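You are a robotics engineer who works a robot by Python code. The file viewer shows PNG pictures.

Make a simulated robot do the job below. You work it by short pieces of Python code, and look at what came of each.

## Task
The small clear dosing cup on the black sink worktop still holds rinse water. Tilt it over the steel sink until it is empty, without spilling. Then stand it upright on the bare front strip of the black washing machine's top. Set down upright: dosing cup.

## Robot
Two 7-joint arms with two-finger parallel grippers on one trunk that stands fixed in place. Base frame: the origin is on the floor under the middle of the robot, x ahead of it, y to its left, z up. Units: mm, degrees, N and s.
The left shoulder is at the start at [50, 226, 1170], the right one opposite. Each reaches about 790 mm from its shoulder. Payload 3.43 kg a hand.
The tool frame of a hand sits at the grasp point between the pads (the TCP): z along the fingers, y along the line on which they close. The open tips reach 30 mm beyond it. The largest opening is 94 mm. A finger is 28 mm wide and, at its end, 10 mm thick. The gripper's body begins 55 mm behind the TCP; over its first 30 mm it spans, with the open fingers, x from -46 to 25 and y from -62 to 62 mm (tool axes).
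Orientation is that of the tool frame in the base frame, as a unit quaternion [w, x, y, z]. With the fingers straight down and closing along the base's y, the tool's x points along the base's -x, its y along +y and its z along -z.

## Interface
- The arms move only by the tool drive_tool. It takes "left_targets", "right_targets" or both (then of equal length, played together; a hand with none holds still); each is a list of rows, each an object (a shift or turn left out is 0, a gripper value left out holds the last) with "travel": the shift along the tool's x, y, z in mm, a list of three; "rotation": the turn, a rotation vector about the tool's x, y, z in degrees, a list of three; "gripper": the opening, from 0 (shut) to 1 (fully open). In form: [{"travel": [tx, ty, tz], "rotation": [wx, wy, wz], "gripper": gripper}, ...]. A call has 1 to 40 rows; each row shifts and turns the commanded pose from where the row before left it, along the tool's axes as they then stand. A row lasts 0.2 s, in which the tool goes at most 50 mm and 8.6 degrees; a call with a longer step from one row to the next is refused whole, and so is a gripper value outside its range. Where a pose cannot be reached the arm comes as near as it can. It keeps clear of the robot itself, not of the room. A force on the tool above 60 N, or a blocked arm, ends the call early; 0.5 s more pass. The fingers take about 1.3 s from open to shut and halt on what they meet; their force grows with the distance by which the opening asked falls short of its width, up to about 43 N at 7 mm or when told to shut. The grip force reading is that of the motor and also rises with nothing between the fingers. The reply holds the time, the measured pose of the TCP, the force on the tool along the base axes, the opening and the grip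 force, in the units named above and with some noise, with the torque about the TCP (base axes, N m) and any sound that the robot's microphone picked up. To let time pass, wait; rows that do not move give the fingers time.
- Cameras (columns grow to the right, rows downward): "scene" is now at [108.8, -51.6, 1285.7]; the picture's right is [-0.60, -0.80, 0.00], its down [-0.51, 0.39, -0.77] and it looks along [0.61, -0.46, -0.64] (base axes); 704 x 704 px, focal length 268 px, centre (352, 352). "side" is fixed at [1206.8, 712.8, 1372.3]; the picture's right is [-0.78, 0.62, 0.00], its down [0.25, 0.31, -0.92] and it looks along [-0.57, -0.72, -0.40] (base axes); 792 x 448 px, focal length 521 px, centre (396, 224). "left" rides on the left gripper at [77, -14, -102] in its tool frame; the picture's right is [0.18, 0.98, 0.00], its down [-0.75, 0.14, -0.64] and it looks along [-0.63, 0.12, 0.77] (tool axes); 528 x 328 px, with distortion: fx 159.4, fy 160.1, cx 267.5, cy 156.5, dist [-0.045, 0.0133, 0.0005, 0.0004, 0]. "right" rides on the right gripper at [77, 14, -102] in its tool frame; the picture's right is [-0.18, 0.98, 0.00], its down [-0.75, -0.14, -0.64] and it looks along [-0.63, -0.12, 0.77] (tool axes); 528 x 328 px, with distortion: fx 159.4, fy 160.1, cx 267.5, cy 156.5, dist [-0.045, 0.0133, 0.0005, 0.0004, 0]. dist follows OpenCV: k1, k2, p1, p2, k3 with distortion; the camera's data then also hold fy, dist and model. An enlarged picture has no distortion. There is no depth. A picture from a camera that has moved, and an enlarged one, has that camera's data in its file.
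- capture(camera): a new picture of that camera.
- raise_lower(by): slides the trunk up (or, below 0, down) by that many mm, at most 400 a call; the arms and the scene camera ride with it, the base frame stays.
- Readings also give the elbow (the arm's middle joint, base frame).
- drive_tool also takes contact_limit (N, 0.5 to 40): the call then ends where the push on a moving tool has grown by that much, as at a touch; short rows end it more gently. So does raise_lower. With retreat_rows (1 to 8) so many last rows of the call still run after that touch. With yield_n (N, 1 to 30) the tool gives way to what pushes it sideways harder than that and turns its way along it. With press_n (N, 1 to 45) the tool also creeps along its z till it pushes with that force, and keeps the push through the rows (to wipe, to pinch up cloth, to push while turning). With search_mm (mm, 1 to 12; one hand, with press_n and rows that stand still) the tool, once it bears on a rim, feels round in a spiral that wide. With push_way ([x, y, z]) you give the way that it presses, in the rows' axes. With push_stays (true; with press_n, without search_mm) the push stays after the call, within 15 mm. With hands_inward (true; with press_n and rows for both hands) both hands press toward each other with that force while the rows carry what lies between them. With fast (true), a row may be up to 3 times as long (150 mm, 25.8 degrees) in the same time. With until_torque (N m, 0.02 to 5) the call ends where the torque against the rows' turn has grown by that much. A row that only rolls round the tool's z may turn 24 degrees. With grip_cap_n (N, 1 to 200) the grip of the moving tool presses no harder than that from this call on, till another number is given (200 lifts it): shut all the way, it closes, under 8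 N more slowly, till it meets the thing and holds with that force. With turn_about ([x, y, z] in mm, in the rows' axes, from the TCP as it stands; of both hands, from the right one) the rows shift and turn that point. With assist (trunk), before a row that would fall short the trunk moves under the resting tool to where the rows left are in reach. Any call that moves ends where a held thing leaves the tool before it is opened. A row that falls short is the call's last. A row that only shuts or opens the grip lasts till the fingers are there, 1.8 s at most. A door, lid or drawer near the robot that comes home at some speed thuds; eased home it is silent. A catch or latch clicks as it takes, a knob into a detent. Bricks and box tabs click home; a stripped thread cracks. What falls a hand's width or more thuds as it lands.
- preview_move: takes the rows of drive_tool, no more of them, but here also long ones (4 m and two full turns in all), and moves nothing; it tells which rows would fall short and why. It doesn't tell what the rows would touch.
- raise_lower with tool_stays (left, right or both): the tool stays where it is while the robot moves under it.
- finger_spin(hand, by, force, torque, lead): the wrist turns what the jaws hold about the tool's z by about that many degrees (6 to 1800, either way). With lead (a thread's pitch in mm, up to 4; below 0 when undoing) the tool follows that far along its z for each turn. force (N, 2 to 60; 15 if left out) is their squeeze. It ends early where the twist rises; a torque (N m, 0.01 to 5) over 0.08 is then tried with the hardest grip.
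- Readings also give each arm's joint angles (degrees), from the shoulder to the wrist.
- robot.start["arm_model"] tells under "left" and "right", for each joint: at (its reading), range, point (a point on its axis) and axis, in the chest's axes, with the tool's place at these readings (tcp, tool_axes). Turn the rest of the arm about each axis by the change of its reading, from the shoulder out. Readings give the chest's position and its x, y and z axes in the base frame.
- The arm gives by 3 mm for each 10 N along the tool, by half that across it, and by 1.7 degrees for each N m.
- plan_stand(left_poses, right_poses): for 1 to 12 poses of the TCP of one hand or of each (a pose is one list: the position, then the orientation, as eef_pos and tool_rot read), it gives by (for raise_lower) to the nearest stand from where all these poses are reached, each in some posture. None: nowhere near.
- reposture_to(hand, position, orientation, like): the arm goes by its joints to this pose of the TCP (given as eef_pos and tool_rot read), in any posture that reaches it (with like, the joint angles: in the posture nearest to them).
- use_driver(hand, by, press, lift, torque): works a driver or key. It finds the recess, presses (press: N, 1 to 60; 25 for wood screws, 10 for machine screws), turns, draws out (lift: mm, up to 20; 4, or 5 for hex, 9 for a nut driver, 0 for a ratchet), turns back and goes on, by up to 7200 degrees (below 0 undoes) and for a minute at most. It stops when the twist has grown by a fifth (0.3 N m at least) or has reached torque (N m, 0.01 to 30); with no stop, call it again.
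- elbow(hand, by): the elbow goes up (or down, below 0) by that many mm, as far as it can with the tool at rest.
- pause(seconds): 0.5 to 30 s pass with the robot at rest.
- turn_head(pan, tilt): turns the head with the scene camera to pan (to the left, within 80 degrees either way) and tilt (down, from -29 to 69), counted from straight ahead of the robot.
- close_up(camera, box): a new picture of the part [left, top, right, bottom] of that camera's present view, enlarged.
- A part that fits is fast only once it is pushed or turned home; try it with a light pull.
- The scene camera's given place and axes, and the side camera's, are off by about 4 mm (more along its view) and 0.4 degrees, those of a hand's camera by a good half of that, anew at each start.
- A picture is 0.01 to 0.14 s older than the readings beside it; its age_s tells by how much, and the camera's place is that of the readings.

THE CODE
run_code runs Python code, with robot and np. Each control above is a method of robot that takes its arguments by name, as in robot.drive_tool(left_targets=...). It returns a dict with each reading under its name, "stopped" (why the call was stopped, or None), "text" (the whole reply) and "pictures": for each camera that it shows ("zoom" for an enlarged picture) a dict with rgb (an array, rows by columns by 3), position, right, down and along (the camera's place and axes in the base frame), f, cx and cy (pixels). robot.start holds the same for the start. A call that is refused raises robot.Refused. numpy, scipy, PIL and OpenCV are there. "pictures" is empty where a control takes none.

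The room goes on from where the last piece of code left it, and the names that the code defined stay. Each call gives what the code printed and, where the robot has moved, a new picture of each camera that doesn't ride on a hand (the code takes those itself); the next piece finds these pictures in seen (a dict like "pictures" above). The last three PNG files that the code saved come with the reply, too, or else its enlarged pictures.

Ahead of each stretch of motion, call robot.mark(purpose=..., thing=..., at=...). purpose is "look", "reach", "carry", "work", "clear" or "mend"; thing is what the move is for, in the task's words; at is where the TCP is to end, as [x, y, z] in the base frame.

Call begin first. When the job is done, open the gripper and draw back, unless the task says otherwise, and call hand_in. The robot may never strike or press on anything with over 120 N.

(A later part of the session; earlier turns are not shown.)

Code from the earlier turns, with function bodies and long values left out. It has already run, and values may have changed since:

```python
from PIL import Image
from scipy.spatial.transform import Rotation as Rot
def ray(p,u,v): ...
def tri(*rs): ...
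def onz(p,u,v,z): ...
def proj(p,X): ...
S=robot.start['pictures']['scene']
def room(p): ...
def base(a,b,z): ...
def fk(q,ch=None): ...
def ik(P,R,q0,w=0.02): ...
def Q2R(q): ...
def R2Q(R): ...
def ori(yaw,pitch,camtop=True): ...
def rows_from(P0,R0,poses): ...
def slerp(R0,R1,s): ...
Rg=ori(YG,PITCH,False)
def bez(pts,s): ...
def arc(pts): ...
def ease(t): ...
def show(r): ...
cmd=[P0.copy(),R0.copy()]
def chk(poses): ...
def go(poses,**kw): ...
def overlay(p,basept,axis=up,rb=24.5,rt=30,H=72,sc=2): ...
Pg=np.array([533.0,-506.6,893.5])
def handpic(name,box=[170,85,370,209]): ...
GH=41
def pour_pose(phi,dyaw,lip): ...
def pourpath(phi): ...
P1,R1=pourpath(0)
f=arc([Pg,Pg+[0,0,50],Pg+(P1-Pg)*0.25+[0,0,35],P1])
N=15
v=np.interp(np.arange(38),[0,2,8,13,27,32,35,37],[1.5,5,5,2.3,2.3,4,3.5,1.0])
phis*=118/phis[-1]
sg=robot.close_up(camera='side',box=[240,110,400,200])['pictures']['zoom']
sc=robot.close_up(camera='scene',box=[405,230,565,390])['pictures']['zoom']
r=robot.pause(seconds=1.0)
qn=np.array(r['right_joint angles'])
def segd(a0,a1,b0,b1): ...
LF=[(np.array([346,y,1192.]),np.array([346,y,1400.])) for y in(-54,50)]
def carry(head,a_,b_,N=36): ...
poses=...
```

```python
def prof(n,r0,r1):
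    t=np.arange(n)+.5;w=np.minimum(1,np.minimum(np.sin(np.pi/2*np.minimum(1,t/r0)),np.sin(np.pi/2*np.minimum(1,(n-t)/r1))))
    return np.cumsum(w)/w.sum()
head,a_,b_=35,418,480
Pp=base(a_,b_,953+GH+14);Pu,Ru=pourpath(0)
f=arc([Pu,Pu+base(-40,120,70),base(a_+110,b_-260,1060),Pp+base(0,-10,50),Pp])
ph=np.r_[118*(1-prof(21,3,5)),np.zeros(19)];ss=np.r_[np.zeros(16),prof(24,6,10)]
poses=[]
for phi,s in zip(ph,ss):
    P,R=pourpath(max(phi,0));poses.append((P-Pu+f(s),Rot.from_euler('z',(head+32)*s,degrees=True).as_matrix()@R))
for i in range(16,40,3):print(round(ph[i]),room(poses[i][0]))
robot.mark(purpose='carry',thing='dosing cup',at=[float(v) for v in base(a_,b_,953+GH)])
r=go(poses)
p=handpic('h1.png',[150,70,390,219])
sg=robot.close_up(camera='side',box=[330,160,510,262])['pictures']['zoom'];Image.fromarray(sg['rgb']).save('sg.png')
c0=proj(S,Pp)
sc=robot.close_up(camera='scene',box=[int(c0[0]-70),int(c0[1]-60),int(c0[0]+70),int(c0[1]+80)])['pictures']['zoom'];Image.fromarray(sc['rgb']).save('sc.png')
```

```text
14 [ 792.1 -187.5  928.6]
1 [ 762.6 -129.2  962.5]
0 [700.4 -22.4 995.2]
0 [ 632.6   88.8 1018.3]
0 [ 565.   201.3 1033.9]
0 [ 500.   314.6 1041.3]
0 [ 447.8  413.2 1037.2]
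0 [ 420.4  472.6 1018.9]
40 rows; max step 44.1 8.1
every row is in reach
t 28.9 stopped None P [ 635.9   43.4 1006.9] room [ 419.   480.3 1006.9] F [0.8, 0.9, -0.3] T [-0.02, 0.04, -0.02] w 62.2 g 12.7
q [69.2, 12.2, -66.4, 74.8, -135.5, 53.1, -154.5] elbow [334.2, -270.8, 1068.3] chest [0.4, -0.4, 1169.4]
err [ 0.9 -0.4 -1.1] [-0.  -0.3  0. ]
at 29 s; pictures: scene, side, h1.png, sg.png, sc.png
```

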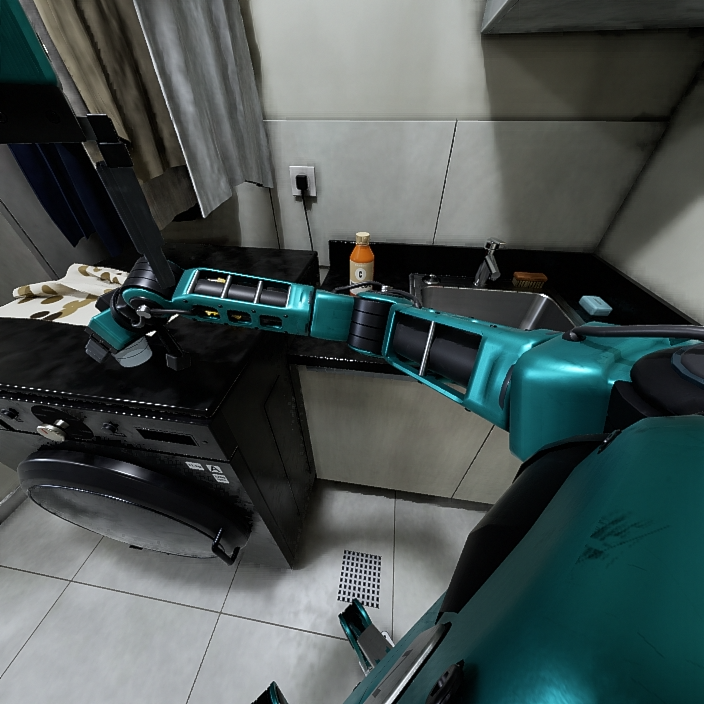

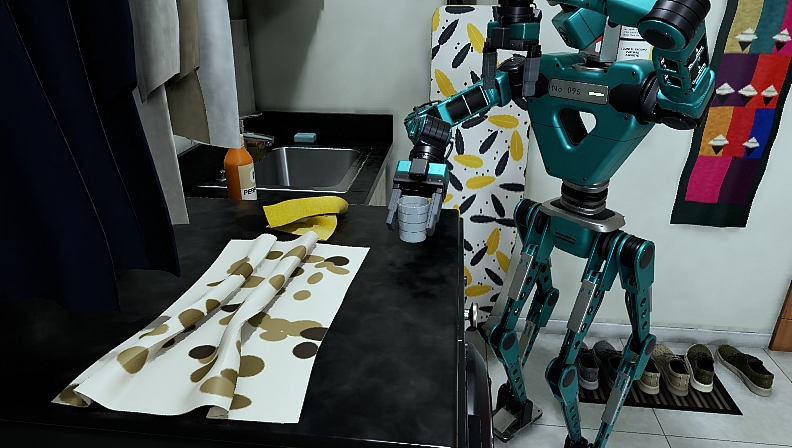

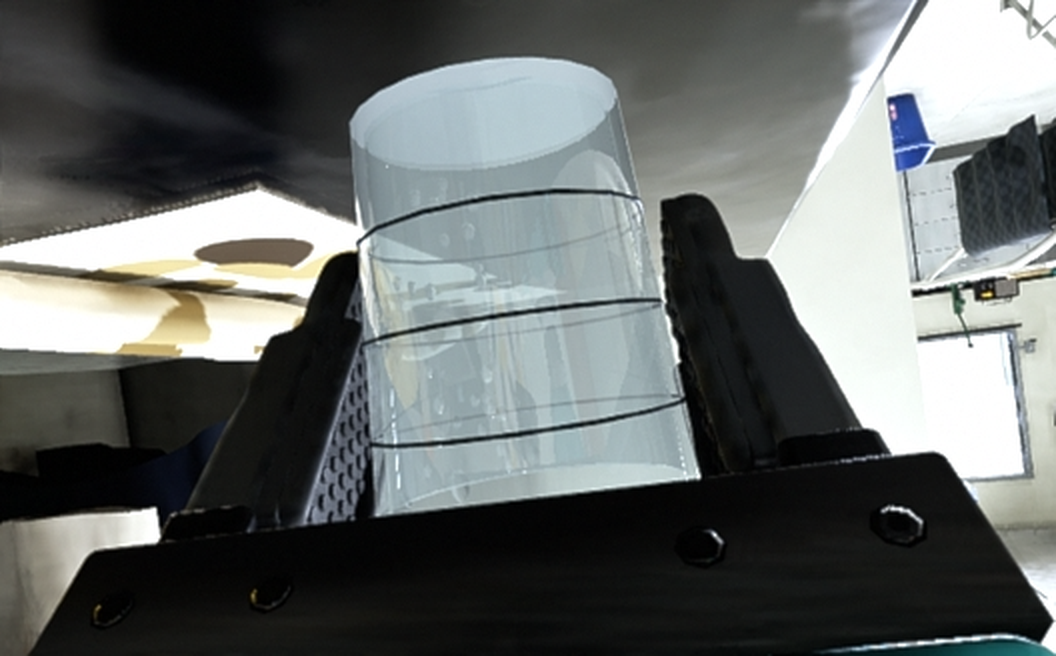

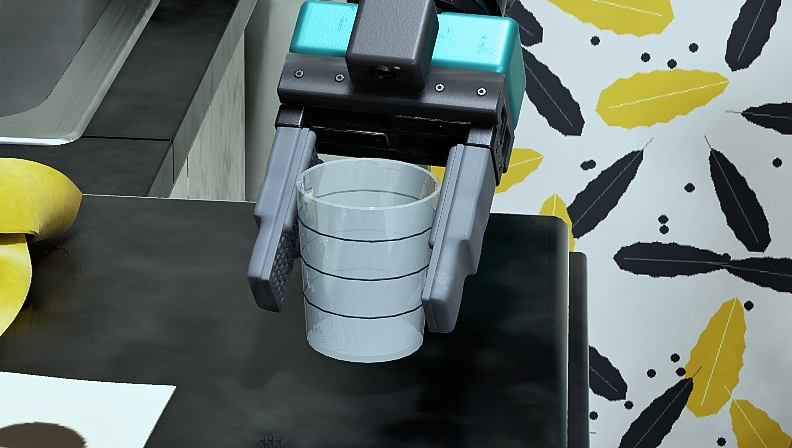

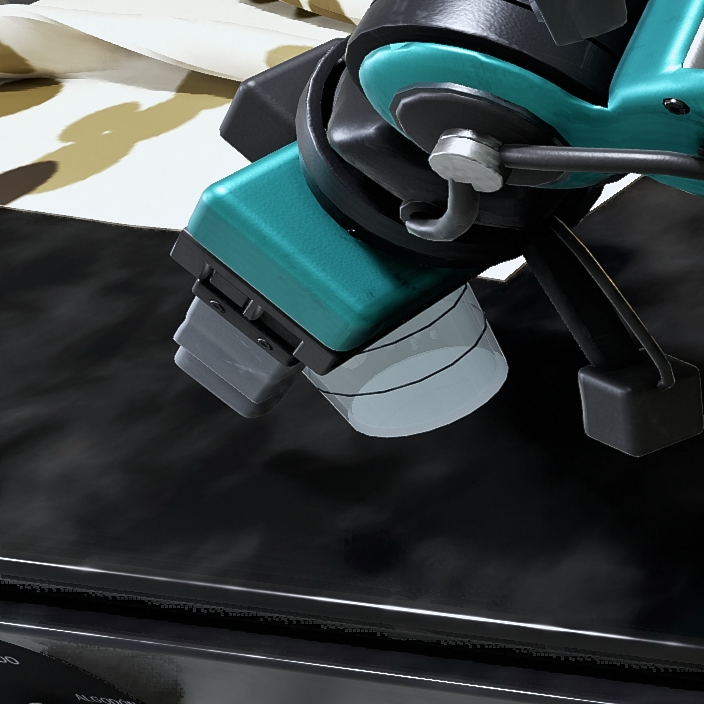

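```python
Ps,Rs=cmd[0].copy(),cmd[1].copy()
dz=np.cumsum([3,3,2]+[1.5]*10)
robot.mark(purpose='carry',thing='dosing cup',at=[float(v) for v in base(a_,b_,953+GH)])
r=go([(Ps-[0,0,d],Rs) for d in dz],contact_limit=3)
print(r['text'])
p=handpic('h1.png',[150,70,390,219])
sg=robot.close_up(camera='side',box=[330,160,510,262])['pictures']['zoom'];Image.fromarray(sg['rgb']).save('sg.png')
```

```text
13 rows; max step 3.0 0.0
every row is in reach
t 31.1 stopped stopped in row 9 (right hand): the force on the tool changed by as much as was asked; the commanded pose now lies on the row's line, as far along as the tool got P [634.3  43.2 994.1] room [418.  479.1 994.1] F [-0.1, -0.8, 0.1] T [0.02, 0.06, 0.03] w 62.2 g 11.9
q [68.2, 12.3, -67.1, 74.7, -136.5, 52.1, -153.9] elbow [334.7, -272.0, 1063.4] chest [0.4, -0.3, 1169.4]
err [-0.7 -0.6  9.1] [ 0.1 -0.2 -0. ]
t: 31.1
left_eef_pos: [346.3, -2.0, 1221.7]
left_tool_rot: [0.0, 0.0, 1.0, 0.0]
left_ft_force: [-0.4, 0.0, -1.3]
left_ft_torque: [-0.02, -0.01, -0.02]
left_grip_width: 94.2
left_grasp_force: 0.1
left_joint angles: [125.0, 14.0, -84.9, 91.6, 125.0, -101.3, 82.8]
left_elbow: [296.0, 280.6, 1341.6]
right_eef_pos: [634.3, 43.2, 994.1]
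right_tool_rot: [0.42, -0.27, 0.857, 0.132]
right_ft_force: [-0.1, -0.8, 0.1]
right_ft_torque: [0.02, 0.06, 0.03]
right_grip_width: 62.2
right_grasp_force: 11.9
right_joint angles: [68.2, 12.3, -67.1, 74.7, -136.5, 52.1, -153.9]
right_elbow: [334.7, -272.0, 1063.4]
right joints allow a turn about the tool's z of: [360.0, -90.0]
trunk travel left (down, up): [-198.0, 69.0]
chest position: [0.4, -0.3, 1169.4]
chest axes: [[1.0, 0.0, 0.0], [0.0, 1.0, 0.0], [0.0, 0.0, 1.0]]
head pan, tilt: [-36.9, 39.9]
stopped in row 9 (right hand): the force on the tool changed by as much as was asked; the commanded pose now lies on the row's line, as far along as the tool got
at 31 s; pictures: scene, side, h1.png, sg.png
```

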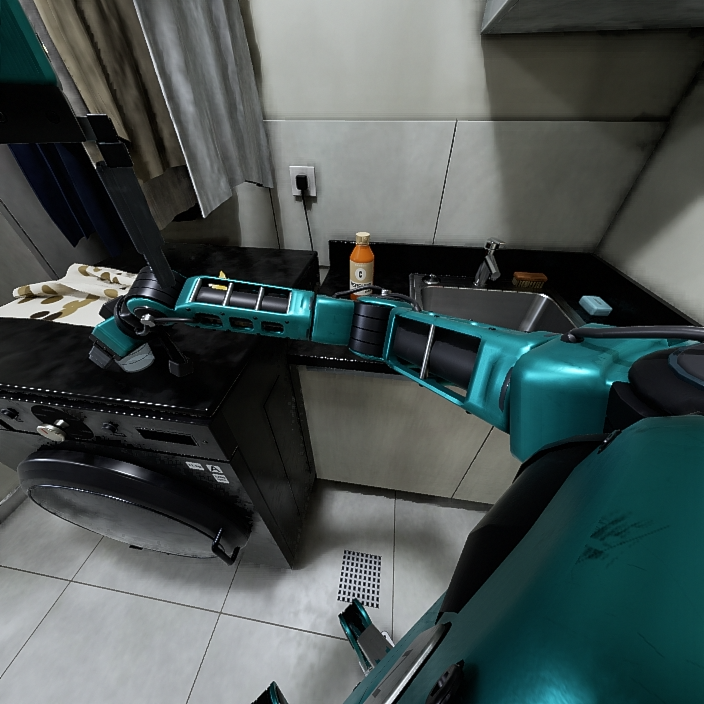

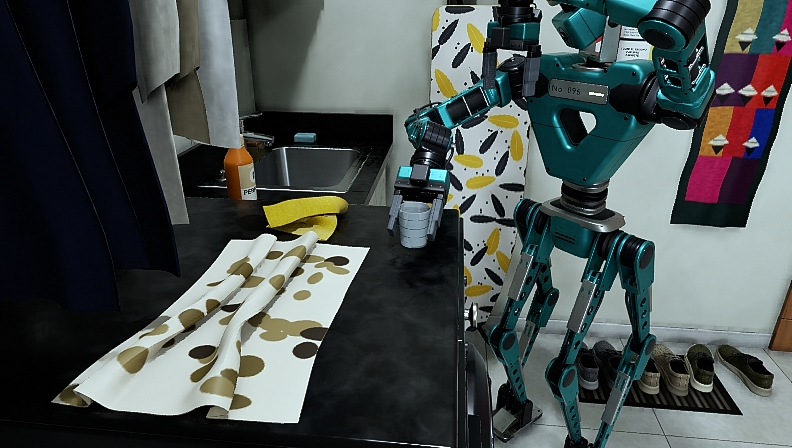

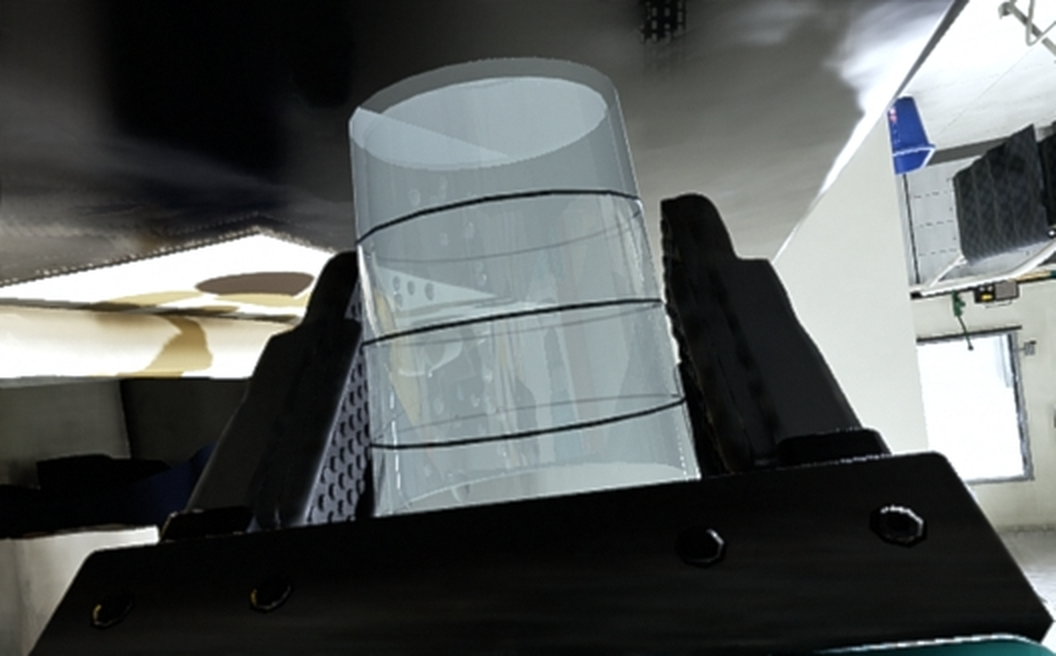

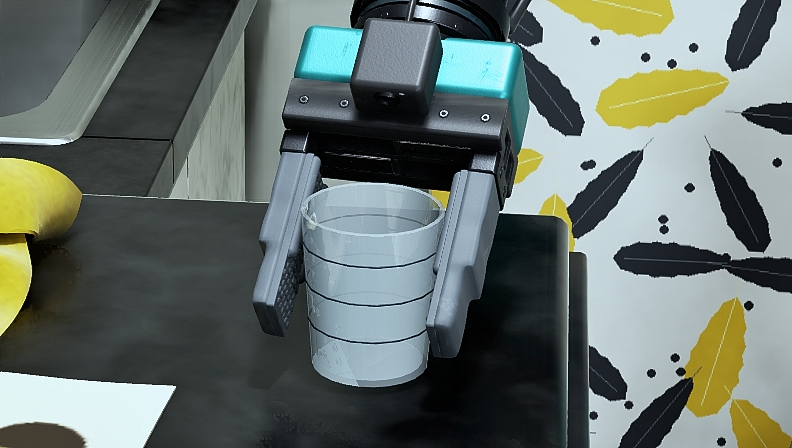

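```python
cmd[0]=np.array([Ps[0],Ps[1],994.3]);Pc=cmd[0].copy()
Pe=base(450,350,1075)
f=arc([Pc,Pc-55*Rs[:,2]+[0,0,30],Pe+base(-25,40,0),Pe])
poses=[(Pc,Rs,1.0)]+[(f(s),Rs) for s in prof(9,4,4)]
q=np.array(r['right_joint angles']);ok=True
fing=np.array([[x,y,z] for x in(-14,0,14) for y in(-44,44) for z in np.linspace(-55,30,12)])
for ps in poses:
    P,R=ps[:2];q,e=ik(P,R,q);pts=fk(q)[2]
    dm=min(segd(u,v,*l) for u,v in[(pts[3],pts[5]),(pts[5],P)] for l in LF)
    X=P+fing@R.T;dr=np.maximum(0,np.linalg.norm(X[:,:2]-Pc[:2],axis=1)-30);dc=np.hypot(dr,np.maximum(0,X[:,2]-1024)).min()
    print(room(P),round(dm),round(dc,1));ok&=dm>120 and dc>10
assert ok
robot.mark(purpose='clear',thing='dosing cup',at=[float(v) for v in Pe])
r=go(poses)
sg=robot.close_up(camera='side',box=[330,160,510,262])['pictures']['zoom'];Image.fromarray(sg['rgb']).save('sg.png')
sc=robot.close_up(camera='scene',box=[50,270,230,450])['pictures']['zoom'];Image.fromarray(sc['rgb']).save('sc.png')
s2=robot.close_up(camera='side',box=[200,100,400,213])['pictures']['zoom'];Image.fromarray(s2['rgb']).save('s2.png')
```

```text
[418.  480.  994.3] 157 14.0
[417.5 477.  998.7] 155 14.0
[ 416.5  468.1 1010.8] 149 13.4
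[ 416.1  453.3 1027.8] 140 11.4
[ 417.8  433.6 1045.6] 131 12.8
[ 422.6  411.2 1060.1] 126 27.7
[ 430.6  387.8 1069.6] 126 45.8
[ 439.9  367.7 1073.9] 132 61.6
[ 447.2  354.5 1074.9] 138 71.3
[ 450.  350. 1075.] 141 74.8
10 rows; max step 27.1 0.0
every row is in reach
t 34.2 stopped None P [ 566.8  -69.6 1074.3] room [ 450.   351.6 1074.3] F [-0.7, -0.3, -0.5] T [0.01, 0.0, 0.03] w 94.0 g 0.0
q [69.4, 35.5, -59.2, 104.0, -125.8, 64.2, -152.5] elbow [292.9, -387.6, 1090.2] chest [0.4, -0.3, 1169.5]
err [ 1.1  1.1 -0.7] [ 0.1 -0.2 -0. ]
at 34 s; pictures: scene, side, sg.png, sc.png, s2.png
```

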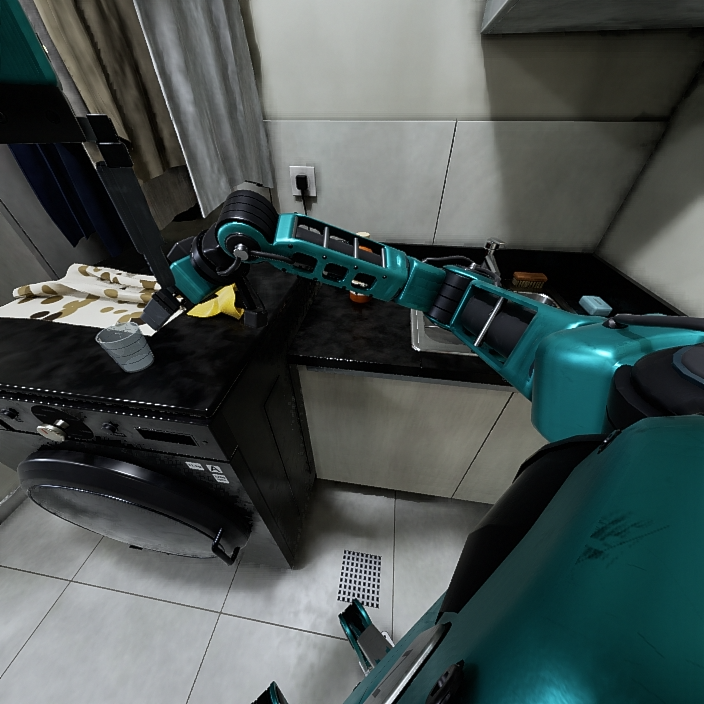

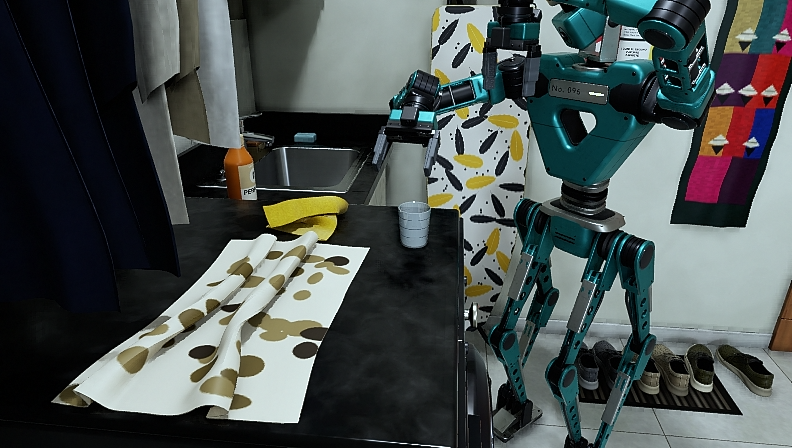

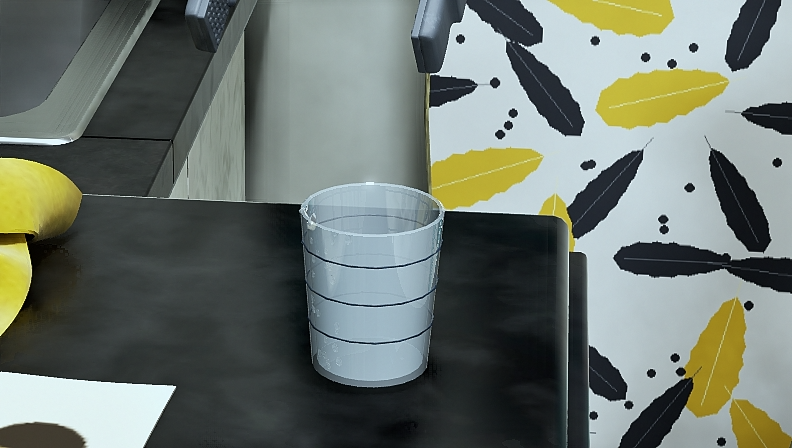

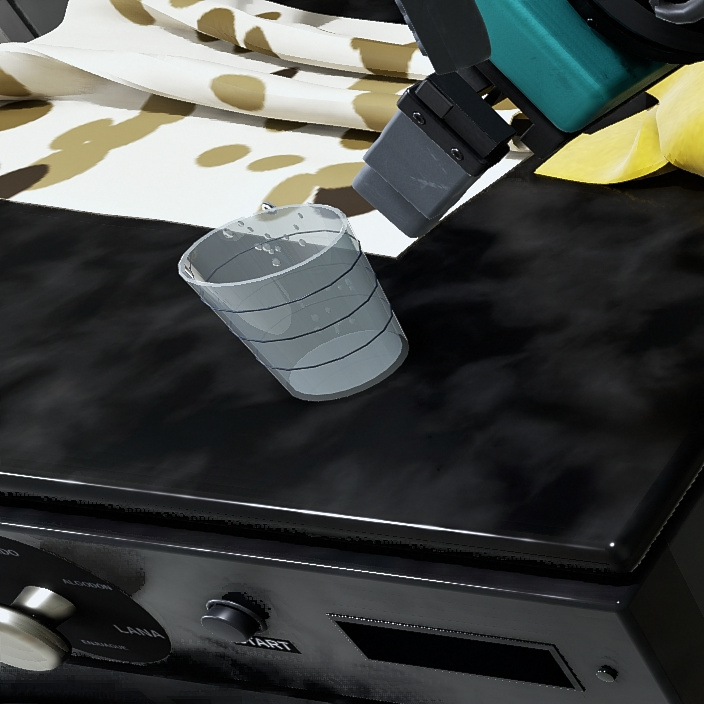

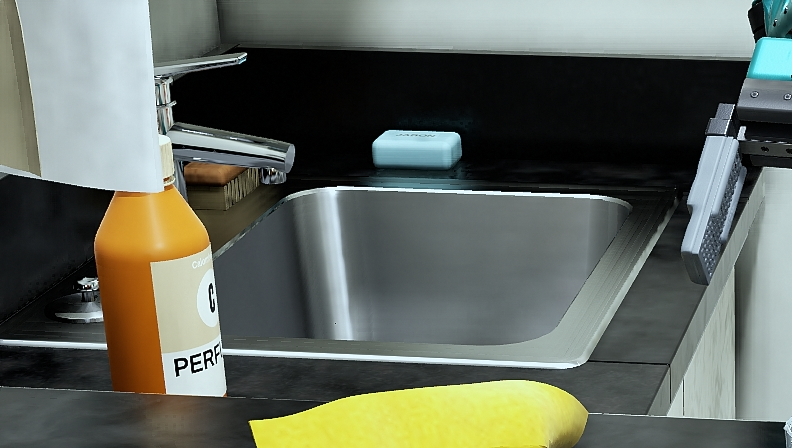

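Request:
hand_in()

```text
Handed in.
```

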